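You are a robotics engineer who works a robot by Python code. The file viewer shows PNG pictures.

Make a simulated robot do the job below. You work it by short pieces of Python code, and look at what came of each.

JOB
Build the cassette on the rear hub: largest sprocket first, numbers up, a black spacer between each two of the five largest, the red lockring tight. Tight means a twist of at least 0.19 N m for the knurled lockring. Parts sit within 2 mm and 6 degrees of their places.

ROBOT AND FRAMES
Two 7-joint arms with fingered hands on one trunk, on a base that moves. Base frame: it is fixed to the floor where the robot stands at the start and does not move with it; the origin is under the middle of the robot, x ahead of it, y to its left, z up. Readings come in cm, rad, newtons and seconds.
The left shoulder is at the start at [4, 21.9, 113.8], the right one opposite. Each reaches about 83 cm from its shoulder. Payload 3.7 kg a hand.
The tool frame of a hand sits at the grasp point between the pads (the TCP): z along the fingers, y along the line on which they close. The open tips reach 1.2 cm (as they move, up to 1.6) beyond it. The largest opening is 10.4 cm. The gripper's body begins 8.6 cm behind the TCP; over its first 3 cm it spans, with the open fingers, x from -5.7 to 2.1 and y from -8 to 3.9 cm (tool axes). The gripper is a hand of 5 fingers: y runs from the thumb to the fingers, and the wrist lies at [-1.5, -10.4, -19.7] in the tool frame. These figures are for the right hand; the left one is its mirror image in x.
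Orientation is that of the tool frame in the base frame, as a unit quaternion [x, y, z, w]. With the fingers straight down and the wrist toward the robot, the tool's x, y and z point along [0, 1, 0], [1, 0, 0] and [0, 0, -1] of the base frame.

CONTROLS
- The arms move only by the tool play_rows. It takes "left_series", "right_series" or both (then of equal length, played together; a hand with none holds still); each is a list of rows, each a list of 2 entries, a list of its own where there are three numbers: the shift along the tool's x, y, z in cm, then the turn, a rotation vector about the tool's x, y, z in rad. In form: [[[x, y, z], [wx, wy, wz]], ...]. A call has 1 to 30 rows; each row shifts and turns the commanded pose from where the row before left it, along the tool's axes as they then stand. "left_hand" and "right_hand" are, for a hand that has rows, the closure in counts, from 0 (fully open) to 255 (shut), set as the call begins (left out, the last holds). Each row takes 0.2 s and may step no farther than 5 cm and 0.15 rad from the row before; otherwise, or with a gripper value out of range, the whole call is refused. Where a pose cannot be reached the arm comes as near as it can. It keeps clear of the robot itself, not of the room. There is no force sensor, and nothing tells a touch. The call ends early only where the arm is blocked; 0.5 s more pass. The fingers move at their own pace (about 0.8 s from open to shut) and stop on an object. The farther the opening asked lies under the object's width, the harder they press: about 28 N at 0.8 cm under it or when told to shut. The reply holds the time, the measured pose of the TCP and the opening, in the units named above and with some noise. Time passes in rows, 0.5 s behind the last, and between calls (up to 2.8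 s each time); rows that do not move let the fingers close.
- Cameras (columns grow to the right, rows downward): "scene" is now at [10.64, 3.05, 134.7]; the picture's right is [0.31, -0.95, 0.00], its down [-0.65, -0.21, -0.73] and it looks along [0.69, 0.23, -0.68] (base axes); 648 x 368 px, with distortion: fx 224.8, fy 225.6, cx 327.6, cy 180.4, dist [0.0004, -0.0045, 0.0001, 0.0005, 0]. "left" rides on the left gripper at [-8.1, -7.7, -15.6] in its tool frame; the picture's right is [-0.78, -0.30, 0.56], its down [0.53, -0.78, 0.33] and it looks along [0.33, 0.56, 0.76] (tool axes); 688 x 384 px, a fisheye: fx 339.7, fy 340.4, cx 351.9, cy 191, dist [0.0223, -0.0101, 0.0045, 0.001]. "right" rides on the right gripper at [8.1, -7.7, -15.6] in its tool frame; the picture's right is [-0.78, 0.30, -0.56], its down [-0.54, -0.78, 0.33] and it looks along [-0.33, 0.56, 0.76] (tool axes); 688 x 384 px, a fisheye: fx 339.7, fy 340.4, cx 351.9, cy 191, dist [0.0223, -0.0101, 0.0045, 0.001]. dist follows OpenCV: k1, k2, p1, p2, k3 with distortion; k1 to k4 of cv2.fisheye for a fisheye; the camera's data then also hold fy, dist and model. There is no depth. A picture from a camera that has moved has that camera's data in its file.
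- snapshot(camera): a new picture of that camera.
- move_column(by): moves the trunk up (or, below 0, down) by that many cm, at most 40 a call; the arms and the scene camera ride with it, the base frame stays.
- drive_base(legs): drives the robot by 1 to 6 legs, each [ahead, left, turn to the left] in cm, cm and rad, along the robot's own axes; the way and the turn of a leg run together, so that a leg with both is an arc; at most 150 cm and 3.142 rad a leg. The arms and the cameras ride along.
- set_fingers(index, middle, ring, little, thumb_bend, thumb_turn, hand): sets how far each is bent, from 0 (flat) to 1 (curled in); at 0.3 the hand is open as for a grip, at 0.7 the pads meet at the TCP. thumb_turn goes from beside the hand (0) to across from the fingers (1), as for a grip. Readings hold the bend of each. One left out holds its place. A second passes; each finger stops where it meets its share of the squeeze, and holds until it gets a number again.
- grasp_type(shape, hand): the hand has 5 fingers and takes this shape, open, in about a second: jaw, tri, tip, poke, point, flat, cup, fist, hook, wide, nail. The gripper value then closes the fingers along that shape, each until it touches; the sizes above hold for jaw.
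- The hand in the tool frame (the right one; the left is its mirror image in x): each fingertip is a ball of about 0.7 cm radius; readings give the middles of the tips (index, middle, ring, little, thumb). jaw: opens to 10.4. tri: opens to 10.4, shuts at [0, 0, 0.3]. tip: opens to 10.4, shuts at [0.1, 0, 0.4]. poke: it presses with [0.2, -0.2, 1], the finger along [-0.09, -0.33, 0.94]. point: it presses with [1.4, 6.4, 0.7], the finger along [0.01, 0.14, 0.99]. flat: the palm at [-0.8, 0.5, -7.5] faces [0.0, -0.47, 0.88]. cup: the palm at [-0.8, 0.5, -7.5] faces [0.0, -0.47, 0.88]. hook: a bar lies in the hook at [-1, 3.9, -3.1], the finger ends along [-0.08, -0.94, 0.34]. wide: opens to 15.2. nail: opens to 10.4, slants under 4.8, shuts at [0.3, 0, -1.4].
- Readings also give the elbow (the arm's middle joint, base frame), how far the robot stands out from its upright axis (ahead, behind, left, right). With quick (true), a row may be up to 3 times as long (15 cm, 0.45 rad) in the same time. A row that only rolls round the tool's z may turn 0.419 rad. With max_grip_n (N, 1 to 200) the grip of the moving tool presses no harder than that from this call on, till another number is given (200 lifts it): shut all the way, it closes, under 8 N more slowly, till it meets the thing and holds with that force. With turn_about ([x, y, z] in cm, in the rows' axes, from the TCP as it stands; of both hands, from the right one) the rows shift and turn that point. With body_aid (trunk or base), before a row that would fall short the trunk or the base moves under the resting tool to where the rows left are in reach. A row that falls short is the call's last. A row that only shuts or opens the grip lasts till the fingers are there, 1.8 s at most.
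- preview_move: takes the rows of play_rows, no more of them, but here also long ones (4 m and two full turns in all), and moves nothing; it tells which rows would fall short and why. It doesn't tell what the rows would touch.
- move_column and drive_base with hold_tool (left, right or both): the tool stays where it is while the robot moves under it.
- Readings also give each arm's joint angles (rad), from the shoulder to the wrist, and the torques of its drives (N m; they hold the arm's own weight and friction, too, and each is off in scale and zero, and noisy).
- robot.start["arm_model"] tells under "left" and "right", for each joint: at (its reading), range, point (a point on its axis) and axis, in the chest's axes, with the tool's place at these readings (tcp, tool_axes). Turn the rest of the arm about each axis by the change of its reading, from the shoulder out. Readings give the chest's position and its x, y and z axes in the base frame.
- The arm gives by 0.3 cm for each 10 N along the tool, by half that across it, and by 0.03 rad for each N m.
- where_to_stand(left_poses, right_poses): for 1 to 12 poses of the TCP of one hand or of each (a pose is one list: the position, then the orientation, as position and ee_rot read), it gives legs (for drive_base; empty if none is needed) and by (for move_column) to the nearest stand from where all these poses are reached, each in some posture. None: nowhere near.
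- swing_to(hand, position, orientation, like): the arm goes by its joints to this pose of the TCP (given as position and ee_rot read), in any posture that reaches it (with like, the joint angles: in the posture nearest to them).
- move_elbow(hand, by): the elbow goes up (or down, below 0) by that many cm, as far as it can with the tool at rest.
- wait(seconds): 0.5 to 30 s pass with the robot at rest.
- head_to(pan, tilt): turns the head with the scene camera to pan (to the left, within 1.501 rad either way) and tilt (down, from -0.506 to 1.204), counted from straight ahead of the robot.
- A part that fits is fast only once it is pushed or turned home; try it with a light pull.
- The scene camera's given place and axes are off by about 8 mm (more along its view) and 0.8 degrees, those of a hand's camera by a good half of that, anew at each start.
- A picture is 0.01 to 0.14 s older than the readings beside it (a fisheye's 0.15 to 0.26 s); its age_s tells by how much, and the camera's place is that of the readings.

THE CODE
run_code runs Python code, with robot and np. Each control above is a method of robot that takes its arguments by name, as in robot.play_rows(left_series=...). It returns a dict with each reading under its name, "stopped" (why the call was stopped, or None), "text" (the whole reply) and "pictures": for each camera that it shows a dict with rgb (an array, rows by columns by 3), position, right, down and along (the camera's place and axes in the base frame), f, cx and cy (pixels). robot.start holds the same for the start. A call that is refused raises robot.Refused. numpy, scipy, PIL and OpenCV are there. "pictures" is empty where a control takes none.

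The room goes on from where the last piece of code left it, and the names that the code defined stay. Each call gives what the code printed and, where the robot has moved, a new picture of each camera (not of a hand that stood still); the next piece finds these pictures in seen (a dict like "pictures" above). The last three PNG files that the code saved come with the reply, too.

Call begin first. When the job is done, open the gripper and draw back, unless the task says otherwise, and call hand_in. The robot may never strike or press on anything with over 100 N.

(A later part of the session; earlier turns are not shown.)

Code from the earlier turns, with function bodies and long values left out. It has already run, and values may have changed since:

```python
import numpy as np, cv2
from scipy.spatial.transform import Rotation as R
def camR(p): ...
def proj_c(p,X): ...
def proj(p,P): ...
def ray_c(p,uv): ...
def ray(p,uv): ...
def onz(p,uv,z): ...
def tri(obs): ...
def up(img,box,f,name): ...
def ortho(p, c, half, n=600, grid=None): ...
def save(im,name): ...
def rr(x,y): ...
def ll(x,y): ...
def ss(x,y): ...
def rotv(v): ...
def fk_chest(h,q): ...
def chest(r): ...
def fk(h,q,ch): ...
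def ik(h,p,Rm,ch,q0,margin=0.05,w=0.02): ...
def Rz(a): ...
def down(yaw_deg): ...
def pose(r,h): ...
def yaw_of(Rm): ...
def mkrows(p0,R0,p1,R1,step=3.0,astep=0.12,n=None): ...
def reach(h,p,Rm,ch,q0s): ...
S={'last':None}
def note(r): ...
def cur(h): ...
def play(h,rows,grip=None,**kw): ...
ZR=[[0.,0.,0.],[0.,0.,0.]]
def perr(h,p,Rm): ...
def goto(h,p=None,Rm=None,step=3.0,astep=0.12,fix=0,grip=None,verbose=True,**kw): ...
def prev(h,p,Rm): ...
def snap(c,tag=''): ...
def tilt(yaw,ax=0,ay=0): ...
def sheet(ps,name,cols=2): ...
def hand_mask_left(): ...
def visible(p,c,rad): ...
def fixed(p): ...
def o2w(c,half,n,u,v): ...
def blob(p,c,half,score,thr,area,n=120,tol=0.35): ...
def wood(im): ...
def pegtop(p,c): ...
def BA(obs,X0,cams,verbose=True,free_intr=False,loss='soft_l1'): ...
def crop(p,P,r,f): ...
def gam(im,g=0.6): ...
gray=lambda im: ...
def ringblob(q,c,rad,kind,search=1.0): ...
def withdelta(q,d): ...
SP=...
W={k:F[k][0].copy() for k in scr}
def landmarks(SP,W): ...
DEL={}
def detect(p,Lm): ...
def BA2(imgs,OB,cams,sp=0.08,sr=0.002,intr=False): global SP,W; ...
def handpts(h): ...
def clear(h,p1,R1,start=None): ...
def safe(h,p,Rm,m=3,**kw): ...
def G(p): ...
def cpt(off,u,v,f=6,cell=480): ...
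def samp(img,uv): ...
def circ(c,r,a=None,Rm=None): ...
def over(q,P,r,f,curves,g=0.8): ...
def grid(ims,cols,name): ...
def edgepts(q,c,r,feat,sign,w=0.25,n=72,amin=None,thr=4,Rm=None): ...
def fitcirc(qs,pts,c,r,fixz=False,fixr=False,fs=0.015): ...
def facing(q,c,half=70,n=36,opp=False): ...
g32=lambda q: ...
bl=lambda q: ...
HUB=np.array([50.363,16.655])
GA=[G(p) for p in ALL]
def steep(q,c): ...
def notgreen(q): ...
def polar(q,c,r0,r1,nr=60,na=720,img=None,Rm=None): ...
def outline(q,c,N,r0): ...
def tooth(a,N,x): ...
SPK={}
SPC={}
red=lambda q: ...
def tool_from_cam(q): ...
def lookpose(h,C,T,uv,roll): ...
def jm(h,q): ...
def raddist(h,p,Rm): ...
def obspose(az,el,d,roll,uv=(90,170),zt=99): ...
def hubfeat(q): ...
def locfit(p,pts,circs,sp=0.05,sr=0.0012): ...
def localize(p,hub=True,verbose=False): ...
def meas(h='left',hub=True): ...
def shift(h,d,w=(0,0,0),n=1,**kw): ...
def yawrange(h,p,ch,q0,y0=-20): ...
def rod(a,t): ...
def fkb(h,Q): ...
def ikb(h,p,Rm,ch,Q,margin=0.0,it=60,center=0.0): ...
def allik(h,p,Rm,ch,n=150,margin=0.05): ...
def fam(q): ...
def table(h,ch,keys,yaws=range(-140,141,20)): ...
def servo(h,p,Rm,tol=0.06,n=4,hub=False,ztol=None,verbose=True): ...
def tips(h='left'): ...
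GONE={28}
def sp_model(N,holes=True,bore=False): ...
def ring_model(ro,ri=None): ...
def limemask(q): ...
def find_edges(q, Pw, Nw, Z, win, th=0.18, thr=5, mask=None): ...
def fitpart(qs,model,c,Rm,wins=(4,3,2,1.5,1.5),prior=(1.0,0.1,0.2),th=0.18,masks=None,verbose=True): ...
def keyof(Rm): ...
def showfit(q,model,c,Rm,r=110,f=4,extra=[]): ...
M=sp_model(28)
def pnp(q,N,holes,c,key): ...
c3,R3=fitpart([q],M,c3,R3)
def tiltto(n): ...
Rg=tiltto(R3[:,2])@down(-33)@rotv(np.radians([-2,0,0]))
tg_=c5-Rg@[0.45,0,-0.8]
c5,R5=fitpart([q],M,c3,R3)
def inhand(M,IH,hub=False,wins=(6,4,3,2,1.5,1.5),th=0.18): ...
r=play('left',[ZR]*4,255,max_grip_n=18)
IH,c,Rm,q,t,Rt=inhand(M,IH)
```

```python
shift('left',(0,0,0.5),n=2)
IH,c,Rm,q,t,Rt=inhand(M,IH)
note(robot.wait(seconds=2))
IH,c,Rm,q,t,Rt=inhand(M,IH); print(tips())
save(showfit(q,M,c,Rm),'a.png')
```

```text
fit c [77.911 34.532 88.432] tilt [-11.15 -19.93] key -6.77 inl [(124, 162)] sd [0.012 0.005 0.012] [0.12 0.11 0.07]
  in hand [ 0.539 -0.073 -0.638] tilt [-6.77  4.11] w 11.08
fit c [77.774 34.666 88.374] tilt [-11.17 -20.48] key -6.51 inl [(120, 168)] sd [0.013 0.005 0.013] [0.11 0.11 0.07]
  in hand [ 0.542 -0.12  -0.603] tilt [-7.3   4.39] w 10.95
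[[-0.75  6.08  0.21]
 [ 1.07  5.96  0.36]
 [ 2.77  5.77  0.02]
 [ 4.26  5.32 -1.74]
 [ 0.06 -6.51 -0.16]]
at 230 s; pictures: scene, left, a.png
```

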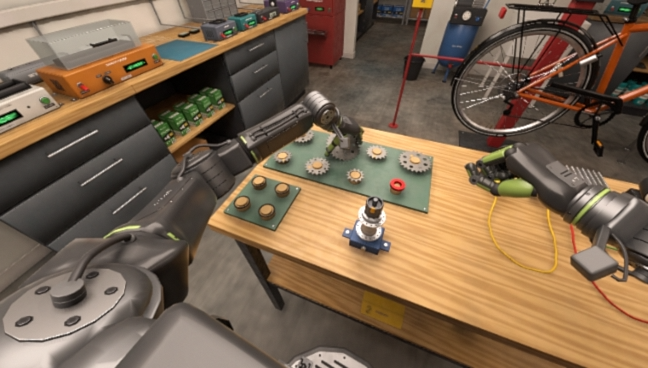

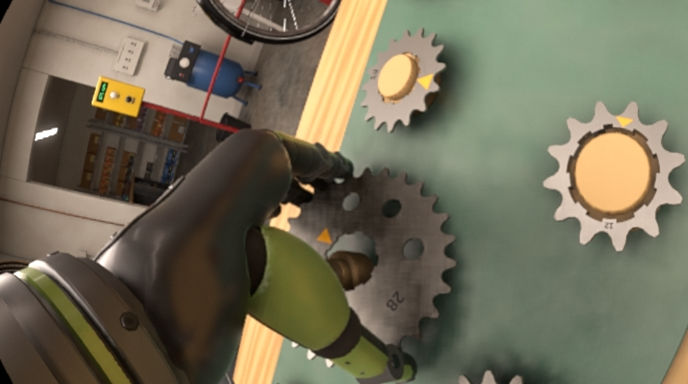

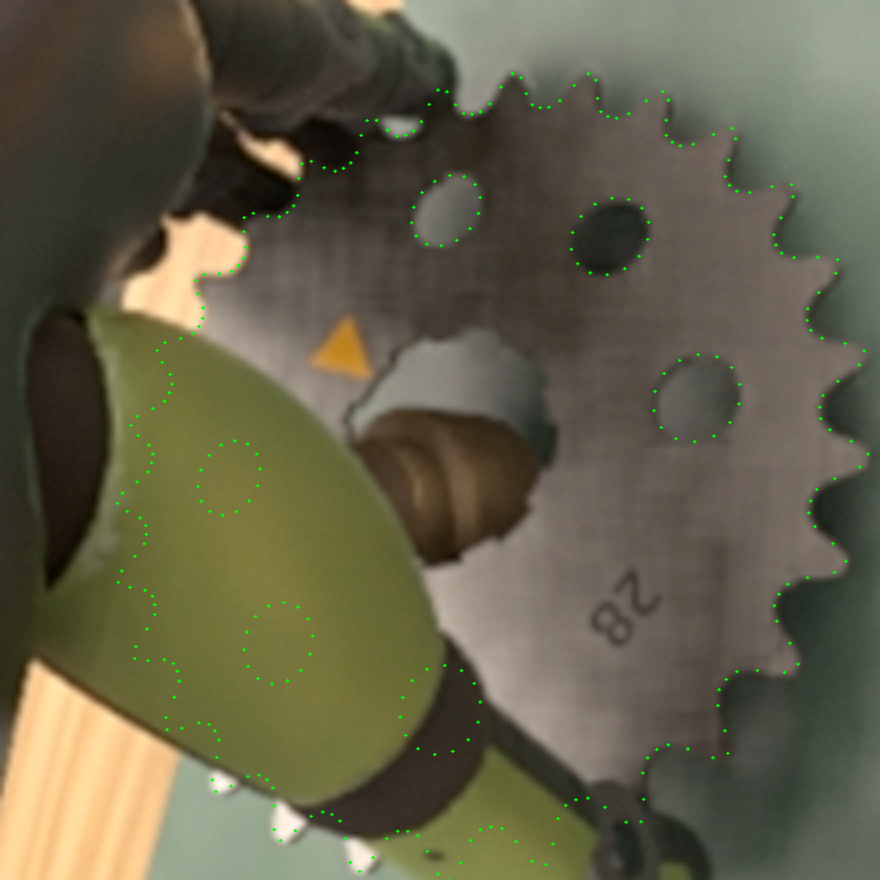

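```python
PEG={N:SPK[N]['c'].copy() for N in SPK}; PEG[28][:2]=[79.165,36.86]
for k in (0.5,1.0):
    d=(np.r_[PEG[28][:2],88.5]-c)*k
    shift('left',d,n=4)
    IH,c,Rm,q,t,Rt=inhand(M,IH); print(tips()[[0,1,2,4]].ravel())
save(showfit(q,M,c,Rm,extra=[circ(np.r_[PEG[28][:2],88.05],1.41)]),'a.png')
```

```text
fit c [78.487 35.78  88.707] tilt [-11.77 -21.59] key -6.49 inl [(125, 171)] sd [0.012 0.005 0.012] [0.11 0.11 0.07]
  in hand [ 0.536 -0.129 -0.603] tilt [-8.73  4.51] w 10.95
[-0.75  6.08  0.21  1.07  5.96  0.36  2.77  5.77  0.02  0.06 -6.51 -0.16]
fit c [79.037 36.884 88.365] tilt [-10.7  -19.97] key -5.95 inl [(137, 176)] sd [0.013 0.004 0.012] [0.11 0.1  0.06]
  in hand [ 0.517 -0.158 -0.563] tilt [-6.72  4.6 ] w 10.94
[-0.56  6.03  0.25  1.11  5.93  0.52  2.71  5.7   0.12 -0.02 -6.49 -0.15]
at 234 s; pictures: scene, left, a.png
```

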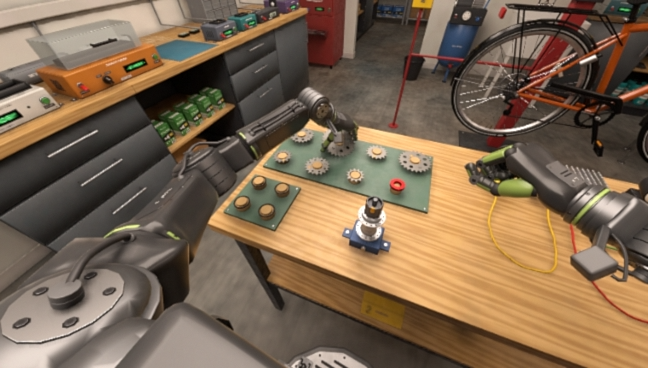

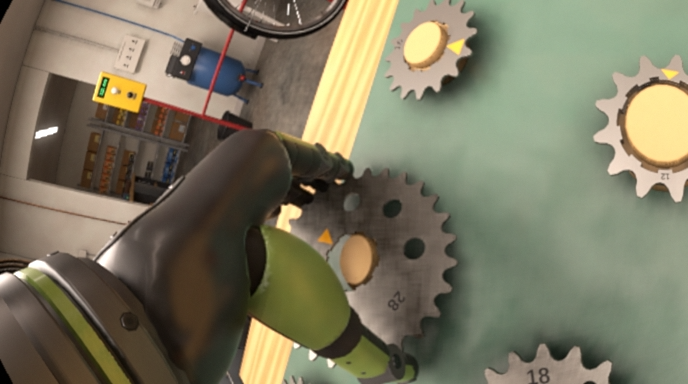

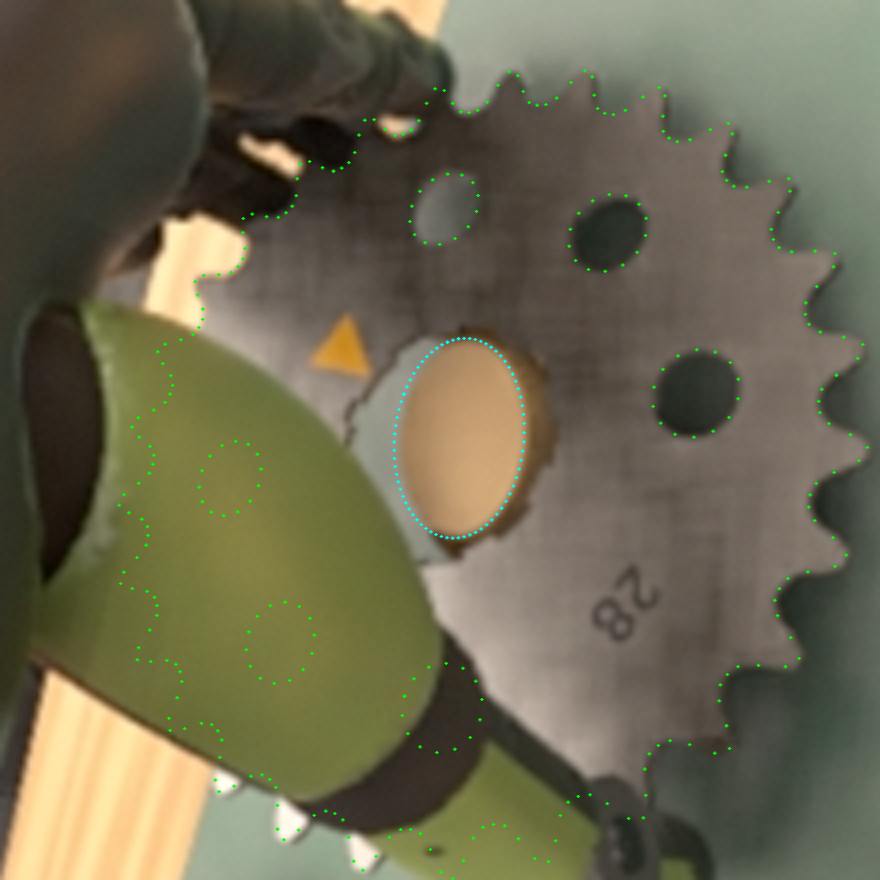

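```python
def movepart(t,Rt,c,cn,dR,n=4,**kw):
    tn=np.array(cn)+dR@(t-c); return shift('left',tn-t,R.from_matrix(dR).as_rotvec(),n=n,**kw) if np.linalg.norm(R.from_matrix(dR).as_rotvec())<1e-9 else moverel(t,Rt,tn,dR@Rt,n,**kw)
def moverel(t,Rt,tn,Rn,n=None,step=2.0,astep=0.1,h='left',**kw):
    rows=mkrows(t,Rt,np.array(tn),Rn,step,astep,n)
    for i in range(0,len(rows),30):
        r=play(h,rows[i:i+30],**kw)
        if r['stopped']: break
    return r
def partR(Rm,frac=1.0): return rotv(-frac*R.from_matrix(tiltto(Rm[:,2])).as_rotvec())
for frac,z in ((0.35,88.2),(0.55,87.98),(1.0,87.85)):
    movepart(t,Rt,c,np.r_[PEG[28][:2],z],partR(Rm,frac),n=4)
    IH,c,Rm,q,t,Rt=inhand(M,IH); print(tips()[[0,1,2,4]].ravel())
save(showfit(q,M,c,Rm,extra=[circ(np.r_[PEG[28][:2],88.05],1.41)]),'a.png')
```

```text
fit c [79.013 36.875 88.174] tilt [ -7.05 -13.57] key -5.09 inl [(149, 173)] sd [0.01  0.003 0.011] [0.1  0.09 0.05]
  in hand [ 0.511 -0.164 -0.609] tilt [-6.84  4.75] w 10.94
[-0.53  5.98  0.17  1.01  5.92  0.54  2.78  5.78  0.09  0.   -6.47 -0.18]
fit c [79.202 37.005 87.986] tilt [-4.71 -8.17] key -5.0 inl [(143, 178)] sd [0.01  0.003 0.013] [0.12 0.1  0.05]
  in hand [ 0.527 -0.159 -0.586] tilt [-9.36  4.83] w 10.94
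[-0.66  6.02  0.22  1.01  5.92  0.54  2.78  5.78  0.09  0.   -6.47 -0.18]
fit c [79.288 36.808 87.843] tilt [-1.26 -2.27] key -4.62 inl [(155, 179)] sd [0.008 0.003 0.014] [0.12 0.1  0.04]
  in hand [ 0.539 -0.14  -0.569] tilt [-11.73   4.79] w 11.03
[-0.66  6.02  0.22  1.14  5.89  0.53  2.78  5.78  0.09  0.   -6.47 -0.18]
at 238 s; pictures: scene, left, a.png
```

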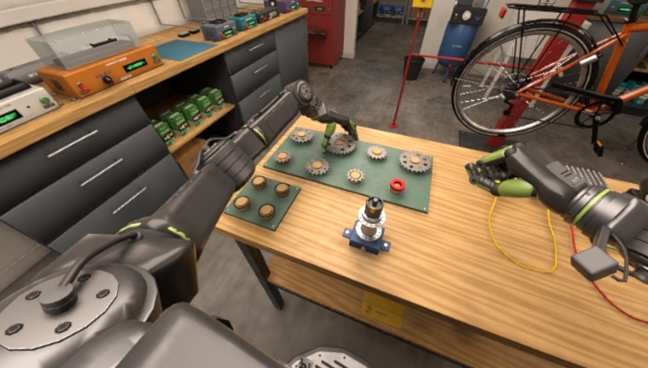

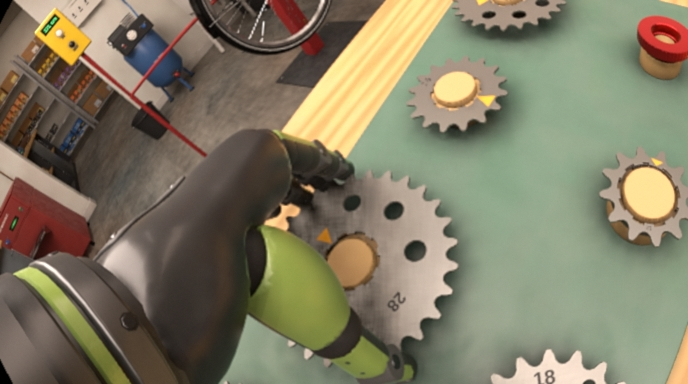

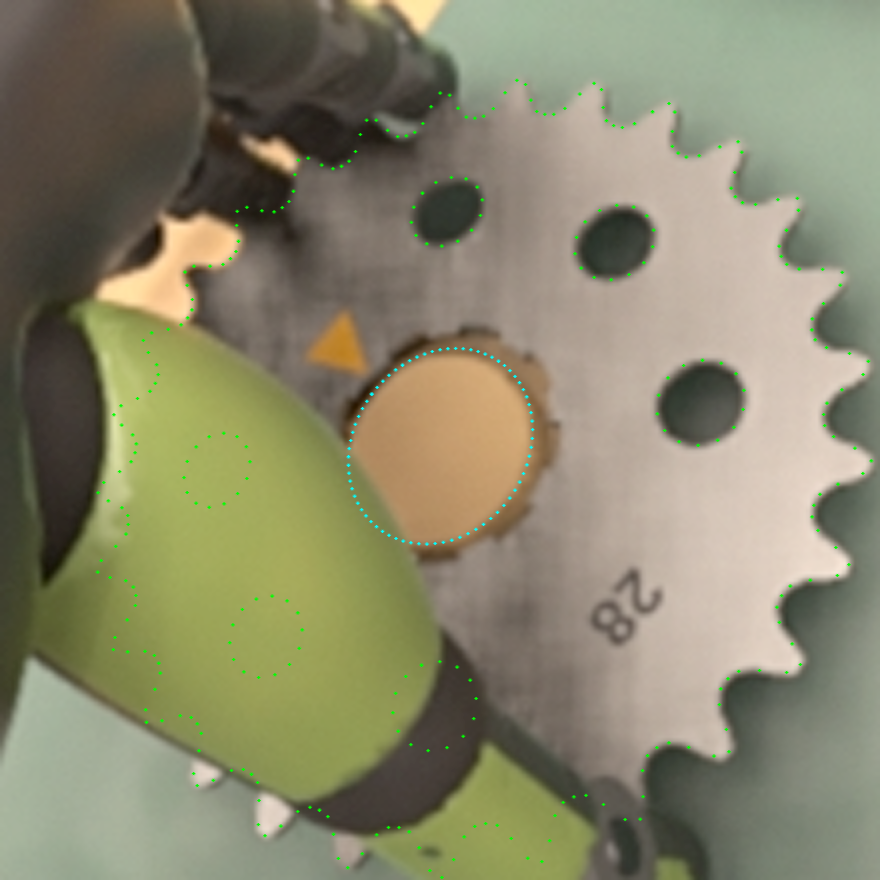

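```python
for i in range(2):
    note(robot.wait(seconds=3)); IH,c,Rm,q,t,Rt=inhand(M,IH); print(tips()[[0,1,2,4]].ravel())
movepart(t,Rt,c,np.r_[PEG[28][:2],87.95],partR(Rm,1.0),n=3)
IH,c,Rm,q,t,Rt=inhand(M,IH); print(tips()[[0,1,2,4]].ravel())
note(robot.wait(seconds=3)); IH,c,Rm,q,t,Rt=inhand(M,IH); print(tips()[[0,1,2,4]].ravel())
```

```text
fit c [79.265 36.747 87.889] tilt [-1.33 -2.68] key -4.6 inl [(155, 178)] sd [0.008 0.004 0.013] [0.12 0.09 0.05]
  in hand [ 0.535 -0.144 -0.583] tilt [-12.16   4.97] w 11.03
[-0.66  6.02  0.22  1.14  5.89  0.53  2.78  5.78  0.09  0.   -6.47 -0.18]
fit c [79.276 36.747 87.899] tilt [-3.68 -6.72] key -4.68 inl [(153, 174)] sd [0.008 0.004 0.014] [0.13 0.1  0.04]
  in hand [ 0.535 -0.13  -0.598] tilt [-16.71   5.11] w 11.04
[-0.73  5.98  0.16  1.13  5.94  0.55  2.78  5.69  0.06  0.   -6.47 -0.18]
fit c [79.254 37.019 87.912] tilt [-1.31 -1.84] key -4.59 inl [(162, 183)] sd [0.008 0.005 0.016] [0.13 0.12 0.04]
  in hand [ 0.534 -0.114 -0.595] tilt [-19.29   5.07] w 11.04
[-0.73  5.98  0.16  1.09  5.94  0.48  2.71  5.65  0.11  0.   -6.47 -0.18]
fit c [79.357 36.543 88.033] tilt [ -9.71 -17.11] key -6.25 inl [(124, 159)] sd [0.009 0.006 0.025] [0.18 0.2  0.05]
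  in hand [ 0.482  0.038 -0.358] tilt [-34.91   5.76] w 10.81
[-0.63  5.    0.45  1.11  6.17  0.5   2.64  5.58  0.08  0.03 -6.28 -0.04]
at 248 s; pictures: scene, left
```

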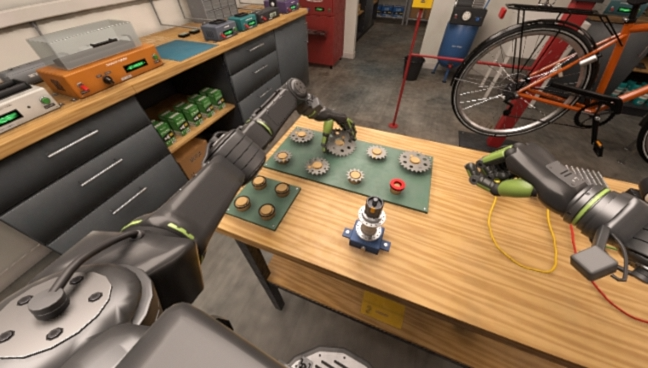

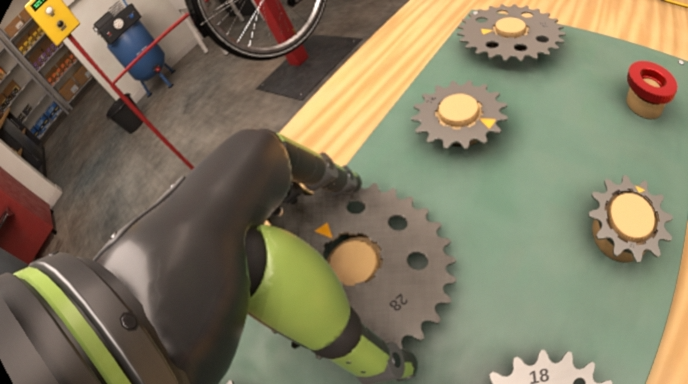

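```python
dR=partR(Rm,0.72); tn=np.r_[PEG[28][:2],87.87]+dR@(t-c); print('tips',tn+tips()@(dR@Rt).T)
movepart(t,Rt,c,np.r_[PEG[28][:2],87.87],dR,n=4)
IH,c,Rm,q,t,Rt=inhand(M,IH); print(tips()[[0,1,2,4]].ravel()); print(t+tips()@Rt.T)
save(showfit(q,M,c,Rm,extra=[circ(np.r_[PEG[28][:2],88.05],1.41)]),'a.png')
```

```text
tips [[82.755 33.192 88.274]
 [84.572 33.811 87.429]
 [84.866 35.397 86.915]
 [85.758 37.584 87.565]
 [73.453 39.536 87.208]]
fit c [79.329 36.585 88.085] tilt [ -7.46 -15.26] key -6.06 inl [(122, 158)] sd [0.008 0.007 0.022] [0.19 0.15 0.05]
  in hand [ 0.416  0.07  -0.518] tilt [-35.64   6.88] w 10.91
[-0.7   5.12  0.55  1.15  6.    0.42  2.8   5.62  0.13 -0.12 -6.22 -0.04]
[[82.932 32.726 87.997]
 [84.645 33.755 87.529]
 [85.201 35.338 87.159]
 [85.905 37.301 88.329]
 [73.648 39.243 87.222]]
at 249 s; pictures: scene, left, a.png
```

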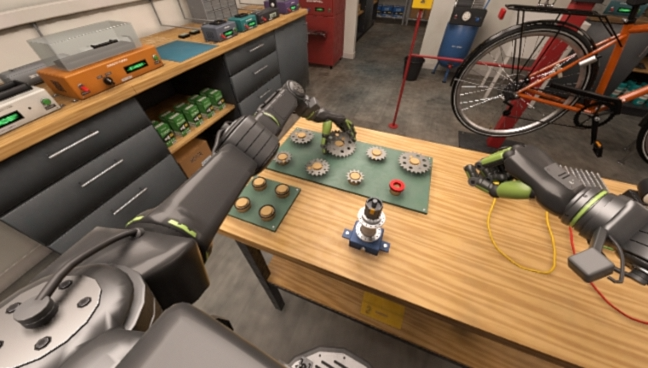

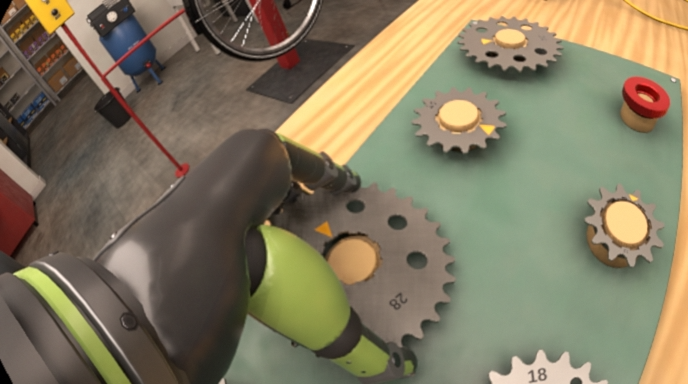

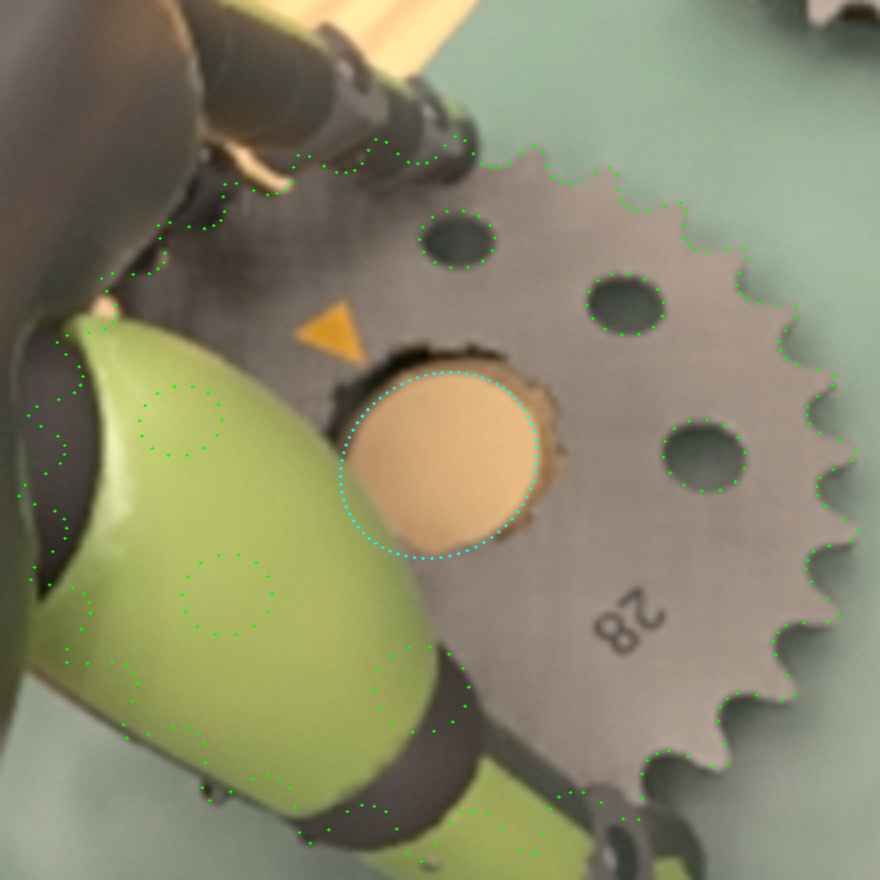

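```python
print(S['last']['text']); print(Rt, t)
```

```text
clock: 249.1
left_position: [78.98, 36.07, 87.74]
left_ee_rot: [0.86, 0.474, -0.138, 0.133]
left_width: 10.91
left_shape: wide
left_bend: [0.34, 0.28, 0.33, 0.35, 0.22, 0.97]
left_fingertips: [[-0.7, 5.12, 0.55], [1.15, 6.0, 0.42], [2.8, 5.62, 0.13], [4.26, 5.32, -1.74], [-0.12, -6.22, -0.04]]
left_joint angles: [1.339, 0.379, -0.665, 0.175, 1.545, -1.26, -0.88]
left_joint torques: [16.4, 1.53, 0.57, 3.26, 0.13, 0.23, -0.15]
left_elbow: [45.59, 40.62, 108.99]
left hand out of reach, approached as far as the arm can: row 2 (row 2: the arm is stretched; short by 0.1 cm and 0.052 rad)
right_position: [59.58, 2.35, 104.68]
right_ee_rot: [0.317, 0.872, 0.362, 0.09]
right_width: 0.0
right_shape: fist
right_bend: [1.0, 1.0, 1.0, 1.0, 0.86, 0.84]
right_fingertips: [[0.58, -0.65, -5.8], [-1.03, -0.66, -5.67], [-2.53, -1.05, -6.2], [-3.67, -0.9, -6.69], [1.98, 1.81, -1.95]]
right_joint angles: [1.395, 1.073, -1.443, 2.171, -2.421, 0.258, -2.293]
right_joint torques: [10.62, 1.72, 6.05, 0.79, -0.16, -0.74, 0.03]
right_elbow: [33.07, -40.62, 111.13]
left joints allow a turn about the tool's z of: [0.0, 0.0]
trunk travel left (down, up): [-37.5, 9.6]
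robot x, y, heading: [11.78, 8.0, 0.003]
stands out: [75.1, 35.8, 47.7, 55.5]
chest position: [12.18, 8.07, 113.92]
chest axes: [[1.0, 0.0038, -0.0022], [-0.0038, 1.0, 0.0004], [0.0022, -0.0004, 1.0]]
head pan, tilt: [0.449, 0.798]
[[ 0.513  0.851 -0.112]
 [ 0.777 -0.516 -0.36 ]
 [-0.365  0.098 -0.926]] [78.997 36.111 87.75 ]
at 249 s; pictures: none, as the robot has not moved
```

```python
def note(r):
    if 'left_position' in r: S['last']=r
    if r.get('stopped'): print('STOPPED:',r['stopped'])
    for l in r.get('text','').split('\n'):
        if any(w in l for w in ('reach','short','block','bump','back')): print('!!',l)
    return r
def pegfeat(q):
    im=q['rgb'].astype(np.float32); return im[...,0]-0.6*im[...,2]
PT={}
for N in SPK:
    c_=np.r_[PEG[N][:2],88.05]; qs=[q_ for q_ in GA if visible(q_,c_,1.8) and steep(q_,c_)>0.6]; r_=1.41
    for w in (0.2,0.12):
        pts=[edgepts(q_,c_,r_,pegfeat(q_),-1,w) for q_ in qs]; c_,r_,e,n=fitcirc(qs,pts,c_,r_)
    print(N,len(qs),c_,round(r_,3),round(e,3),PEG[N]); PT[N]=c_
for k in SPC:
    c_=SPC[k]['peg']; qs=[q_ for q_ in GA if visible(q_,c_,1.8) and steep(q_,c_)>0.6]; r_=1.41
    for w in (0.2,0.12):
        pts=[edgepts(q_,c_,r_,pegfeat(q_),-1,w) for q_ in qs]; c_,r_,e,n=fitcirc(qs,pts,c_,r_)
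    print(k,len(qs),c_,round(r_,3),round(e,3)); PT[k]=c_
r=note(robot.set_fingers(index=0.2,hand='left')); print(tips(),r['left_bend'],r['left_shape'])
IH,c,Rm,q,t,Rt=inhand(M,IH)
```

```text
28 22 [79.167 36.876 87.976] 1.379 0.039 [79.165 36.86  87.611]
24 15 [81.426 12.002 88.009] 1.408 0.042 [81.44  11.972 87.62 ]
21 11 [77.912 50.799 87.982] 1.391 0.038 [77.902 50.795 87.62 ]
18 30 [66.002 38.174 87.994] 1.388 0.032 [65.996 38.162 87.637]
16 25 [80.343 23.926 87.988] 1.399 0.042 [80.329 23.924 87.651]
14 12 [64.919 50.119 87.99 ] 1.4 0.028 [64.91  50.105 87.959]
12 30 [67.081 26.23  88.012] 1.405 0.028 [67.076 26.226 87.976]
s1 10 [52.869 50.072 87.992] 1.431 0.041
s2 17 [53.561 42.558 88.042] 1.41 0.031
s3 3 [44.895 49.326 88.049] 1.418 0.036
s4 13 [45.57  41.827 88.052] 1.403 0.029
[[-0.56  6.77 -0.22]
 [ 1.01  6.21  0.4 ]
 [ 2.8   5.62  0.13]
 [ 4.26  5.32 -1.74]
 [ 0.06 -6.25 -0.1 ]] [0.23, 0.29, 0.32, 0.35, 0.38, 0.97] fingers
fit c [79.289 36.769 87.876] tilt [-4.69 -5.37] key -5.71 inl [(132, 169)] sd [0.007 0.006 0.017] [0.19 0.13 0.05]
  in hand [ 0.335  0.14  -0.568] tilt [-27.17   4.04] w 11.55
at 250 s; pictures: scene, left
```

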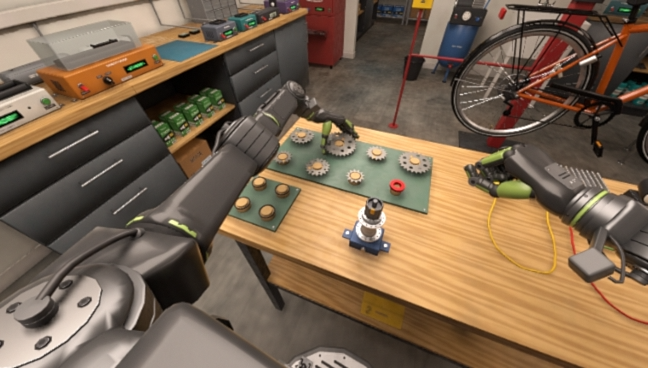

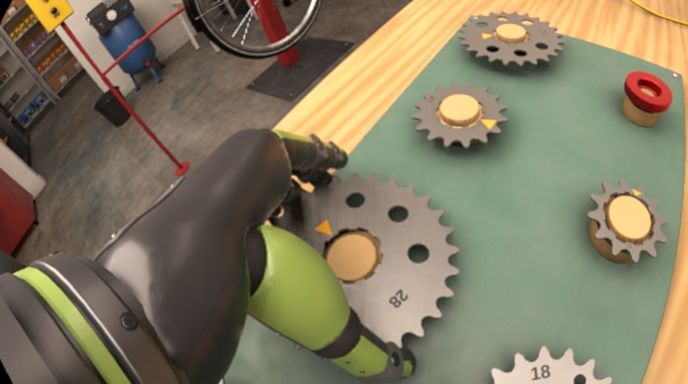

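```python
shift('left',(-0.15,0.1,-0.25),n=2)
IH,c,Rm,q,t,Rt=inhand(M,IH)
if np.linalg.norm(Rm[:2,2])<0.1:
    r=note(robot.set_fingers(middle=0.15,ring=0.15,little=0.15,thumb_bend=0.0,hand='left')); print(tips())
    IH,c,Rm,q,t,Rt=inhand(M,IH); print(t+tips()@Rt.T)
```

```text
fit c [79.214 36.664 87.805] tilt [-4.19 -4.18] key -5.7 inl [(143, 167)] sd [0.007 0.007 0.02 ] [0.19 0.14 0.05]
  in hand [ 0.311  0.174 -0.611] tilt [-25.94   3.82] w 11.52
at 251 s; pictures: scene
```

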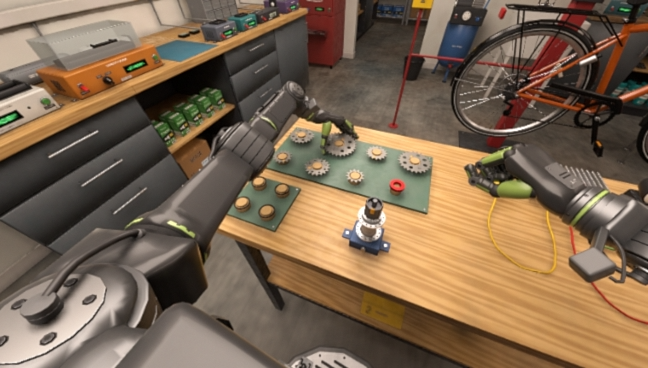

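```python
r=note(robot.set_fingers(middle=0.15,ring=0.15,little=0.15,thumb_bend=0.0,index=0.15,hand='left')); print(tips())
IH,c,Rm,q,t,Rt=inhand(M,IH); print(t+tips()@Rt.T)
save(showfit(q,M,c,Rm,extra=[circ(np.r_[PEG[28][:2],88.0],1.41)]),'a.png')
```

```text
[[-0.75  7.44 -0.38]
 [ 1.08  8.39 -0.31]
 [ 3.07  7.94 -0.92]
 [ 4.75  6.35 -2.48]
 [ 0.54 -7.8  -0.82]]
fit c [79.223 36.732 87.592] tilt [0.2  0.26] key -8.01 inl [(163, 183)] sd [0.007 0.006 0.017] [0.15 0.11 0.04]
  in hand [ 0.431  0.192 -0.51 ] tilt [-20.37   5.43] w 13.7
[[84.769 32.02  88.58 ]
 [86.509 32.929 87.944]
 [87.215 34.929 87.749]
 [86.901 37.613 88.441]
 [72.513 41.057 87.088]]
at 253 s; pictures: scene, left, a.png
```

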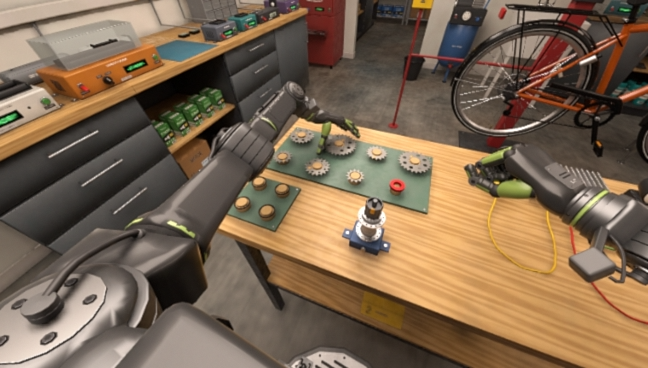

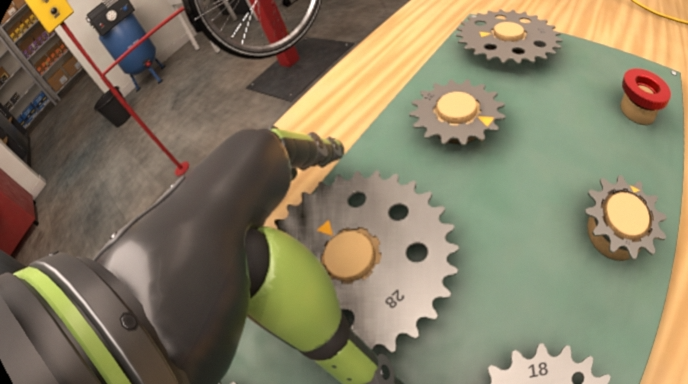

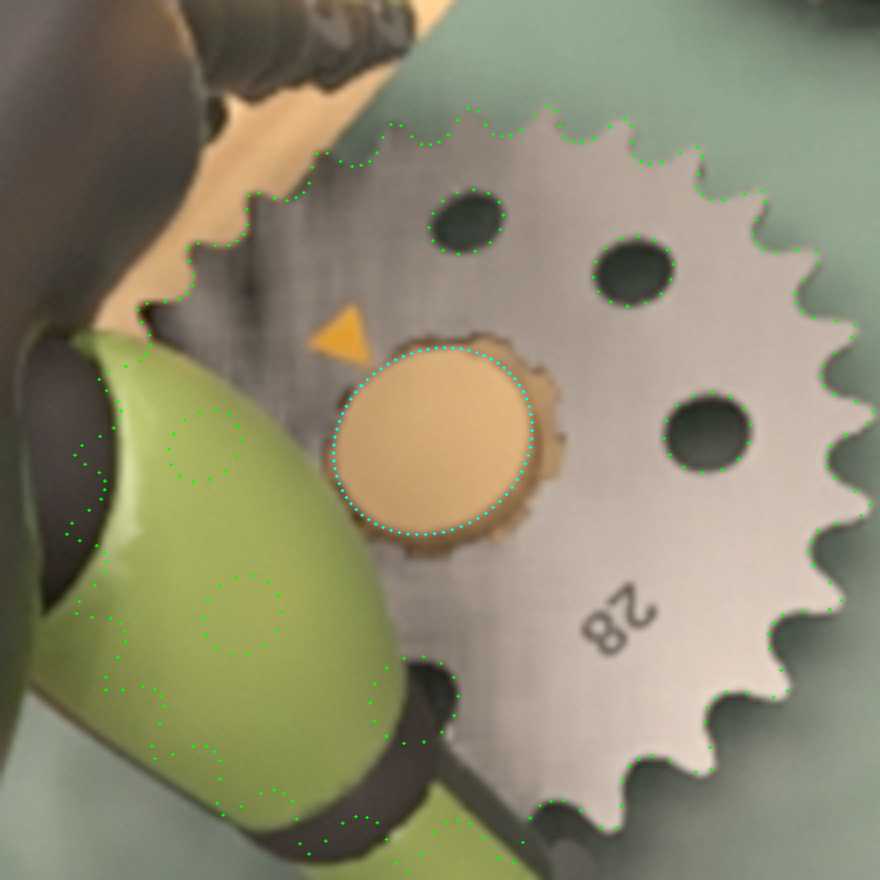

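```python
c28,R28=c.copy(),Rm.copy()
shift('left',(-1,0,5),n=4)
note(robot.grasp_type(shape='wide',hand='left')); play('left',[ZR]*3,28); print(tips()[[0,1,2,4]].ravel())
def grasp_pose(c,yaw,x0,zc,tx=0,ty=0):
    Rg=down(yaw)@rotv(np.radians([-tx,0,0]))@rotv(np.radians([0,ty,0]))
    return np.array(c)-Rg@[x0,0,zc],Rg
tp,Rg=grasp_pose(c28,50,1.1,-0.7,1.5,0)
print('check ty sign',(grasp_pose(c28,50,1.1,-0.7,0,5)[1]@[-1.7,0,0])[2])
def approach(M,c,Rp,yaw,x0,zc,tx=0,ty=0,hub=False,h=4.0,th=0.18,tol=0.1):
    tp,Rg=grasp_pose(c,yaw,x0,zc,tx,ty)
    goto('left',tp+[0,0,h],Rg,step=2.5,verbose=False)
    t,Rt,q=servo('left',tp+[0,0,h],Rg,0.2,hub=hub,verbose=False)
    for hh in (1.2,0):
        c1,R1=fitpart([q],M,c,Rp,th=th,verbose=False)
        tp1,_=grasp_pose(c1,yaw,x0,zc,tx,ty)
        if np.linalg.norm(c1-c)>0.35: print('part fit off',c1-c); tp1=tp
        moverel(t,Rt,tp1+[0,0,hh],Rg,step=0.8); (t,Rt),_,q=meas('left',hub)
    for i in range(5):
        c1,R1=fitpart([q],M,c,Rp,th=th,verbose=False); tp1,_=grasp_pose(c1,yaw,x0,zc,tx,ty); e=tp1-t
        if np.linalg.norm(c1-c)>0.35: print('part fit off',c1-c); break
        if (np.linalg.norm(e[:2])<tol and abs(e[2])<tol*0.8) or i==4: break
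        moverel(t,Rt,tp1,Rg,n=1); (t,Rt),_,q=meas('left',hub)
    IH=(Rt.T@(c1-t),Rt.T@R1); print('approach',i,'part',c1,round(keyof(R1),1),'in hand',IH[0],np.degrees(IH[1][:2,2]).round(1))
    return IH,c1,R1,q,t,Rt
goto('left',tp+[-2,0,7],down(10),verbose=False)
IH,c,Rm,q,t,Rt=approach(M,c28,R28,50,1.1,-0.7,1.5,0)
```

```text
[-0.62  7.43 -0.68  1.06  7.42 -0.63  2.78  7.51 -0.96  0.01 -7.6  -0.73]
check ty sign -0.1481647626710189
approach 0 part [79.271 36.606 87.533] -8.0 in hand [ 1.11   0.031 -0.702] [0.4 1.2]
at 262 s; pictures: scene, left
```

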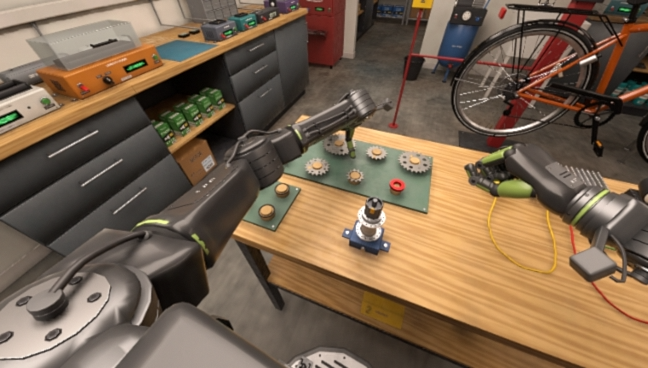

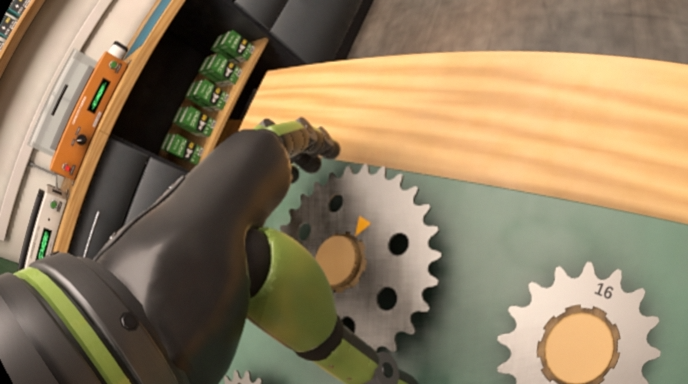

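```python
for k in PT: PT[k]=np.r_[PT[k][:2],88.0]
def localize(p,hub=True,verbose=False):
    q=withdelta(fixed(p),np.zeros(6))
    Lm={k:v for k,v in landmarks(SP,W).items() if not(k[0]=='h' and int(k[1:3]) in GONE)}
    pf=pegfeat(q)
    for it in range(2):
        pts=[];ks=[]
        for k,(c,kind,rad) in Lm.items():
            if not visible(q,c,rad*2): continue
            d=c-q['position']
            if -d[2]/np.linalg.norm(d)<0.5 or rad/np.linalg.norm(d)*340<2.2: continue
            w=ringblob(q,c,rad,kind)
            if w is not None and np.linalg.norm(w-c)<(0.3 if it==0 else 0.12): pts.append((c,proj(q,w)[0])); ks.append(k)
        circs=[]
        if hub and visible(q,np.r_[HUB,99.42],1.7): circs.append((np.r_[HUB,99.42],1.455,hubfeat(q),0.04))
        for k,c in PT.items():
            if steep(q,c)>0.5 and visible(q,c,0.5) and np.linalg.norm(c-q['position'])<45:
                e=edgepts(q,c,1.40,pf,-1,0.25 if it==0 else 0.14,n=36,thr=25)
                if len(e)>12: circs.append((c,1.40,e,0.06)); ks.append('p%s'%k)
        q,d=locfit(p,pts,circs)
    if verbose: print('loc',p['cam'],len(pts),[k for k in ks if k[0]!='h'],d[:3],d[3:]*1000)
    DEL[p['id']]=d
    return q
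def tp4(): return tips()[[0,1,2,4]].round(2).tolist()
IH,c,Rm,q,t,Rt=inhand(M,IH)
play('left',[ZR,ZR],45)
r=play('left',[ZR]*4,255,max_grip_n=12); print(tp4(),tips()[3])
IH,c,Rm,q,t,Rt=inhand(M,IH)
moverel(t,Rt,t+np.r_[PT[28][:2],87.9]-c,Rt,n=2)
IH,c,Rm,q,t,Rt=inhand(M,IH); print(tp4())
for i in range(3):
    note(robot.wait(seconds=3)); IH,c,Rm,q,t,Rt=inhand(M,IH); print(tp4())
    if np.linalg.norm(Rm[:2,2])>0.07: break
```

```text
fit c [79.217 36.709 87.553] tilt [-0.11  0.3 ] key -8.06 inl [(166, 188)] sd [0.003 0.009 0.014] [0.08 0.12 0.05]
  in hand [ 1.11   0.035 -0.697] tilt [0.44 1.22] w 13.47
[[-0.67, 6.2, 0.12], [1.1, 6.25, 0.3], [2.87, 6.17, -0.12], [-0.11, -6.31, 0.06]] [ 4.26  5.28 -1.78]
fit c [79.136 36.678 87.669] tilt [ 0.31 -0.24] key -8.18 inl [(145, 186)] sd [0.003 0.009 0.013] [0.09 0.1  0.05]
  in hand [ 1.259  0.055 -0.615] tilt [-0.35  1.04] w 10.87
fit c [79.112 36.819 87.622] tilt [ 0.19 -1.64] key -8.18 inl [(147, 189)] sd [0.003 0.008 0.011] [0.09 0.1  0.05]
  in hand [ 1.285  0.056 -0.552] tilt [-1.16 -0.21] w 10.0
[[-0.67, 6.2, 0.12], [1.1, 6.25, 0.3], [2.87, 6.17, -0.12], [-0.07, -6.26, 0.15]]
fit c [79.066 36.951 87.624] tilt [ 0.54 -1.44] key -8.65 inl [(143, 190)] sd [0.003 0.009 0.011] [0.09 0.1  0.05]
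  in hand [ 1.338  0.078 -0.554] tilt [-1.31  0.19] w 9.91
[[-0.68, 6.26, 0.07], [1.11, 6.22, 0.21], [2.87, 6.17, -0.12], [0.16, -6.18, -0.08]]
fit c [79.053 36.946 87.636] tilt [ 1.12 -1.66] key -8.44 inl [(158, 194)] sd [0.003 0.008 0.01 ] [0.09 0.09 0.05]
  in hand [ 1.337  0.032 -0.52 ] tilt [-1.94  0.46] w 9.84
[[-0.66, 6.19, 0.07], [1.09, 6.22, 0.27], [2.82, 6.08, -0.1], [0.05, -6.23, 0.0]]
fit c [79.011 36.94  87.711] tilt [ 2.36 -2.39] key -8.25 inl [(158, 192)] sd [0.003 0.008 0.01 ] [0.1  0.09 0.05]
  in hand [ 1.354  0.012 -0.487] tilt [-3.34  0.85] w 9.86
[[-0.66, 6.19, 0.07], [1.09, 6.22, 0.27], [2.71, 6.12, -0.1], [0.01, -6.28, -0.01]]
at 275 s; pictures: scene, left
```

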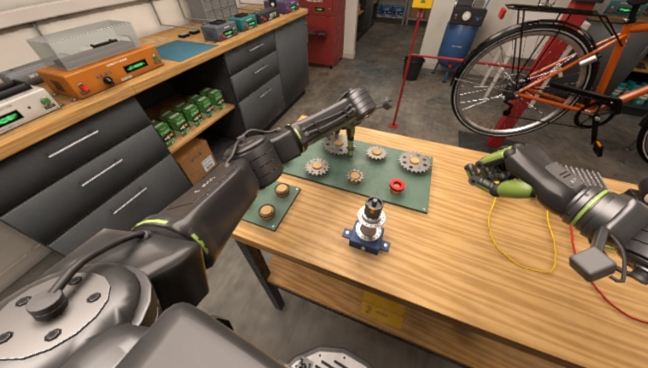

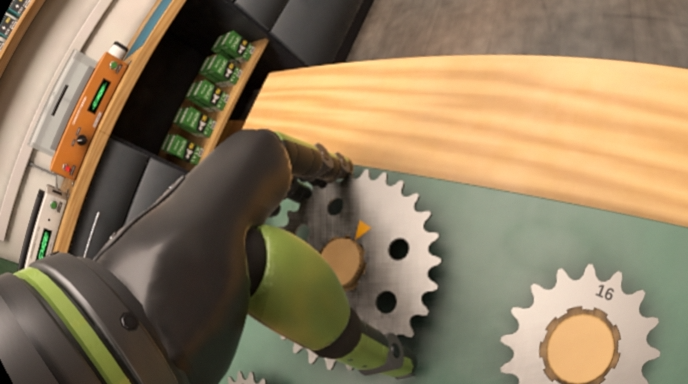

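```python
play('left',[ZR]*2,28); print(tp4())
IH,c,Rm,q,t,Rt=inhand(M,IH); c28,R28=c.copy(),Rm.copy()
shift('left',(0,0,7),n=4)
safe('left',(66,32,104),down(10),verbose=False)
r=safe('left',(56,20,106.5),down(-25),m=2)
def sideview(n=800):
    (t,Rt),_,ql=meas('left'); qo=localize(snap('right'))
    s=(np.arange(n)+.5)/n*18; Y,Z=np.meshgrid(s-10,s-15); Pw=t+np.stack([0*Y-0.3,Y,Z],-1).reshape(-1,3)@Rt.T
    im=gam(samp(qo['rgb'],proj(qo,Pw).reshape(n,n,2)),0.7).copy()
    for k in (0,4):
        u=tips()[k]; cv2.circle(im,(int((u[1]+10)/18*n),int((u[2]+15)/18*n)),int(0.7/18*n),(255,0,0),1)
    return im[300:]
ims=[]
for g,f in ((20,0.33),(35,0.37),(45,0.40),(55,0.44)):
    note(robot.grasp_type(shape='wide',hand='left')); play('left',[ZR]*2,g); a=tp4()
    r=note(robot.set_fingers(index=f,middle=f,ring=f,hand='left')); print(g,f,a,'->',tips().round(2).tolist(),r['left_bend'])
    ims.append(sideview())
grid(ims,2,'a.png')
```

```text
[[-0.56, 7.31, -0.82], [1.08, 7.51, -0.54], [2.67, 7.55, -0.99], [0.03, -7.53, -0.75]]
fit c [78.966 36.863 87.601] tilt [-0.02  0.42] key -8.54 inl [(160, 191)] sd [0.003 0.01  0.013] [0.08 0.11 0.05]
  in hand [ 1.298 -0.048 -0.618] tilt [0.48 1.31] w 13.67
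left at [ 55.95  19.81 106.66] err [-0.05 -0.19  0.16] [-0.001  0.009 -0.003] q [ 1.339  0.675 -0.817  2.098  1.208 -1.752  0.75 ] w 13.67
20 0.33 [[-0.61, 7.58, -0.75], [1.12, 7.67, -0.79], [2.69, 7.77, -1.24], [-0.01, -7.68, -0.84]] -> [[-0.69, 6.55, -0.15], [1.1, 6.45, 0.01], [2.79, 6.02, -0.14], [4.39, 7.31, -3.19], [-0.06, -7.82, -0.97]] [0.27, 0.27, 0.3, 0.07, 0.0, 1.0]
35 0.37 [[-0.61, 7.24, -0.59], [1.11, 7.23, -0.41], [2.8, 7.31, -0.81], [0.02, -7.36, -0.61]] -> [[-0.69, 6.11, 0.02], [1.09, 5.71, 0.16], [2.77, 5.3, 0.04], [4.33, 6.81, -2.85], [0.02, -7.36, -0.61]] [0.31, 0.32, 0.35, 0.14, 0.0, 1.0]
45 0.4 [[-0.59, 6.86, -0.39], [1.09, 7.0, -0.18], [2.72, 7.01, -0.68], [0.02, -7.08, -0.41]] -> [[-0.56, 4.79, 0.39], [1.04, 4.82, 0.41], [2.72, 4.71, 0.0], [4.29, 6.67, -2.76], [0.02, -7.08, -0.41]] [0.39, 0.38, 0.4, 0.16, 0.0, 1.0]
55 0.44 [[-0.66, 6.52, -0.11], [1.09, 6.58, -0.01], [2.64, 6.72, -0.48], [0.0, -6.6, -0.17]] -> [[-0.55, 4.13, 0.45], [1.03, 4.56, 0.32], [2.82, 4.32, 0.13], [4.26, 6.46, -2.38], [0.0, -6.72, -0.32]] [0.44, 0.41, 0.42, 0.2, 0.01, 0.97]
at 296 s; pictures: scene, left, a.png
```

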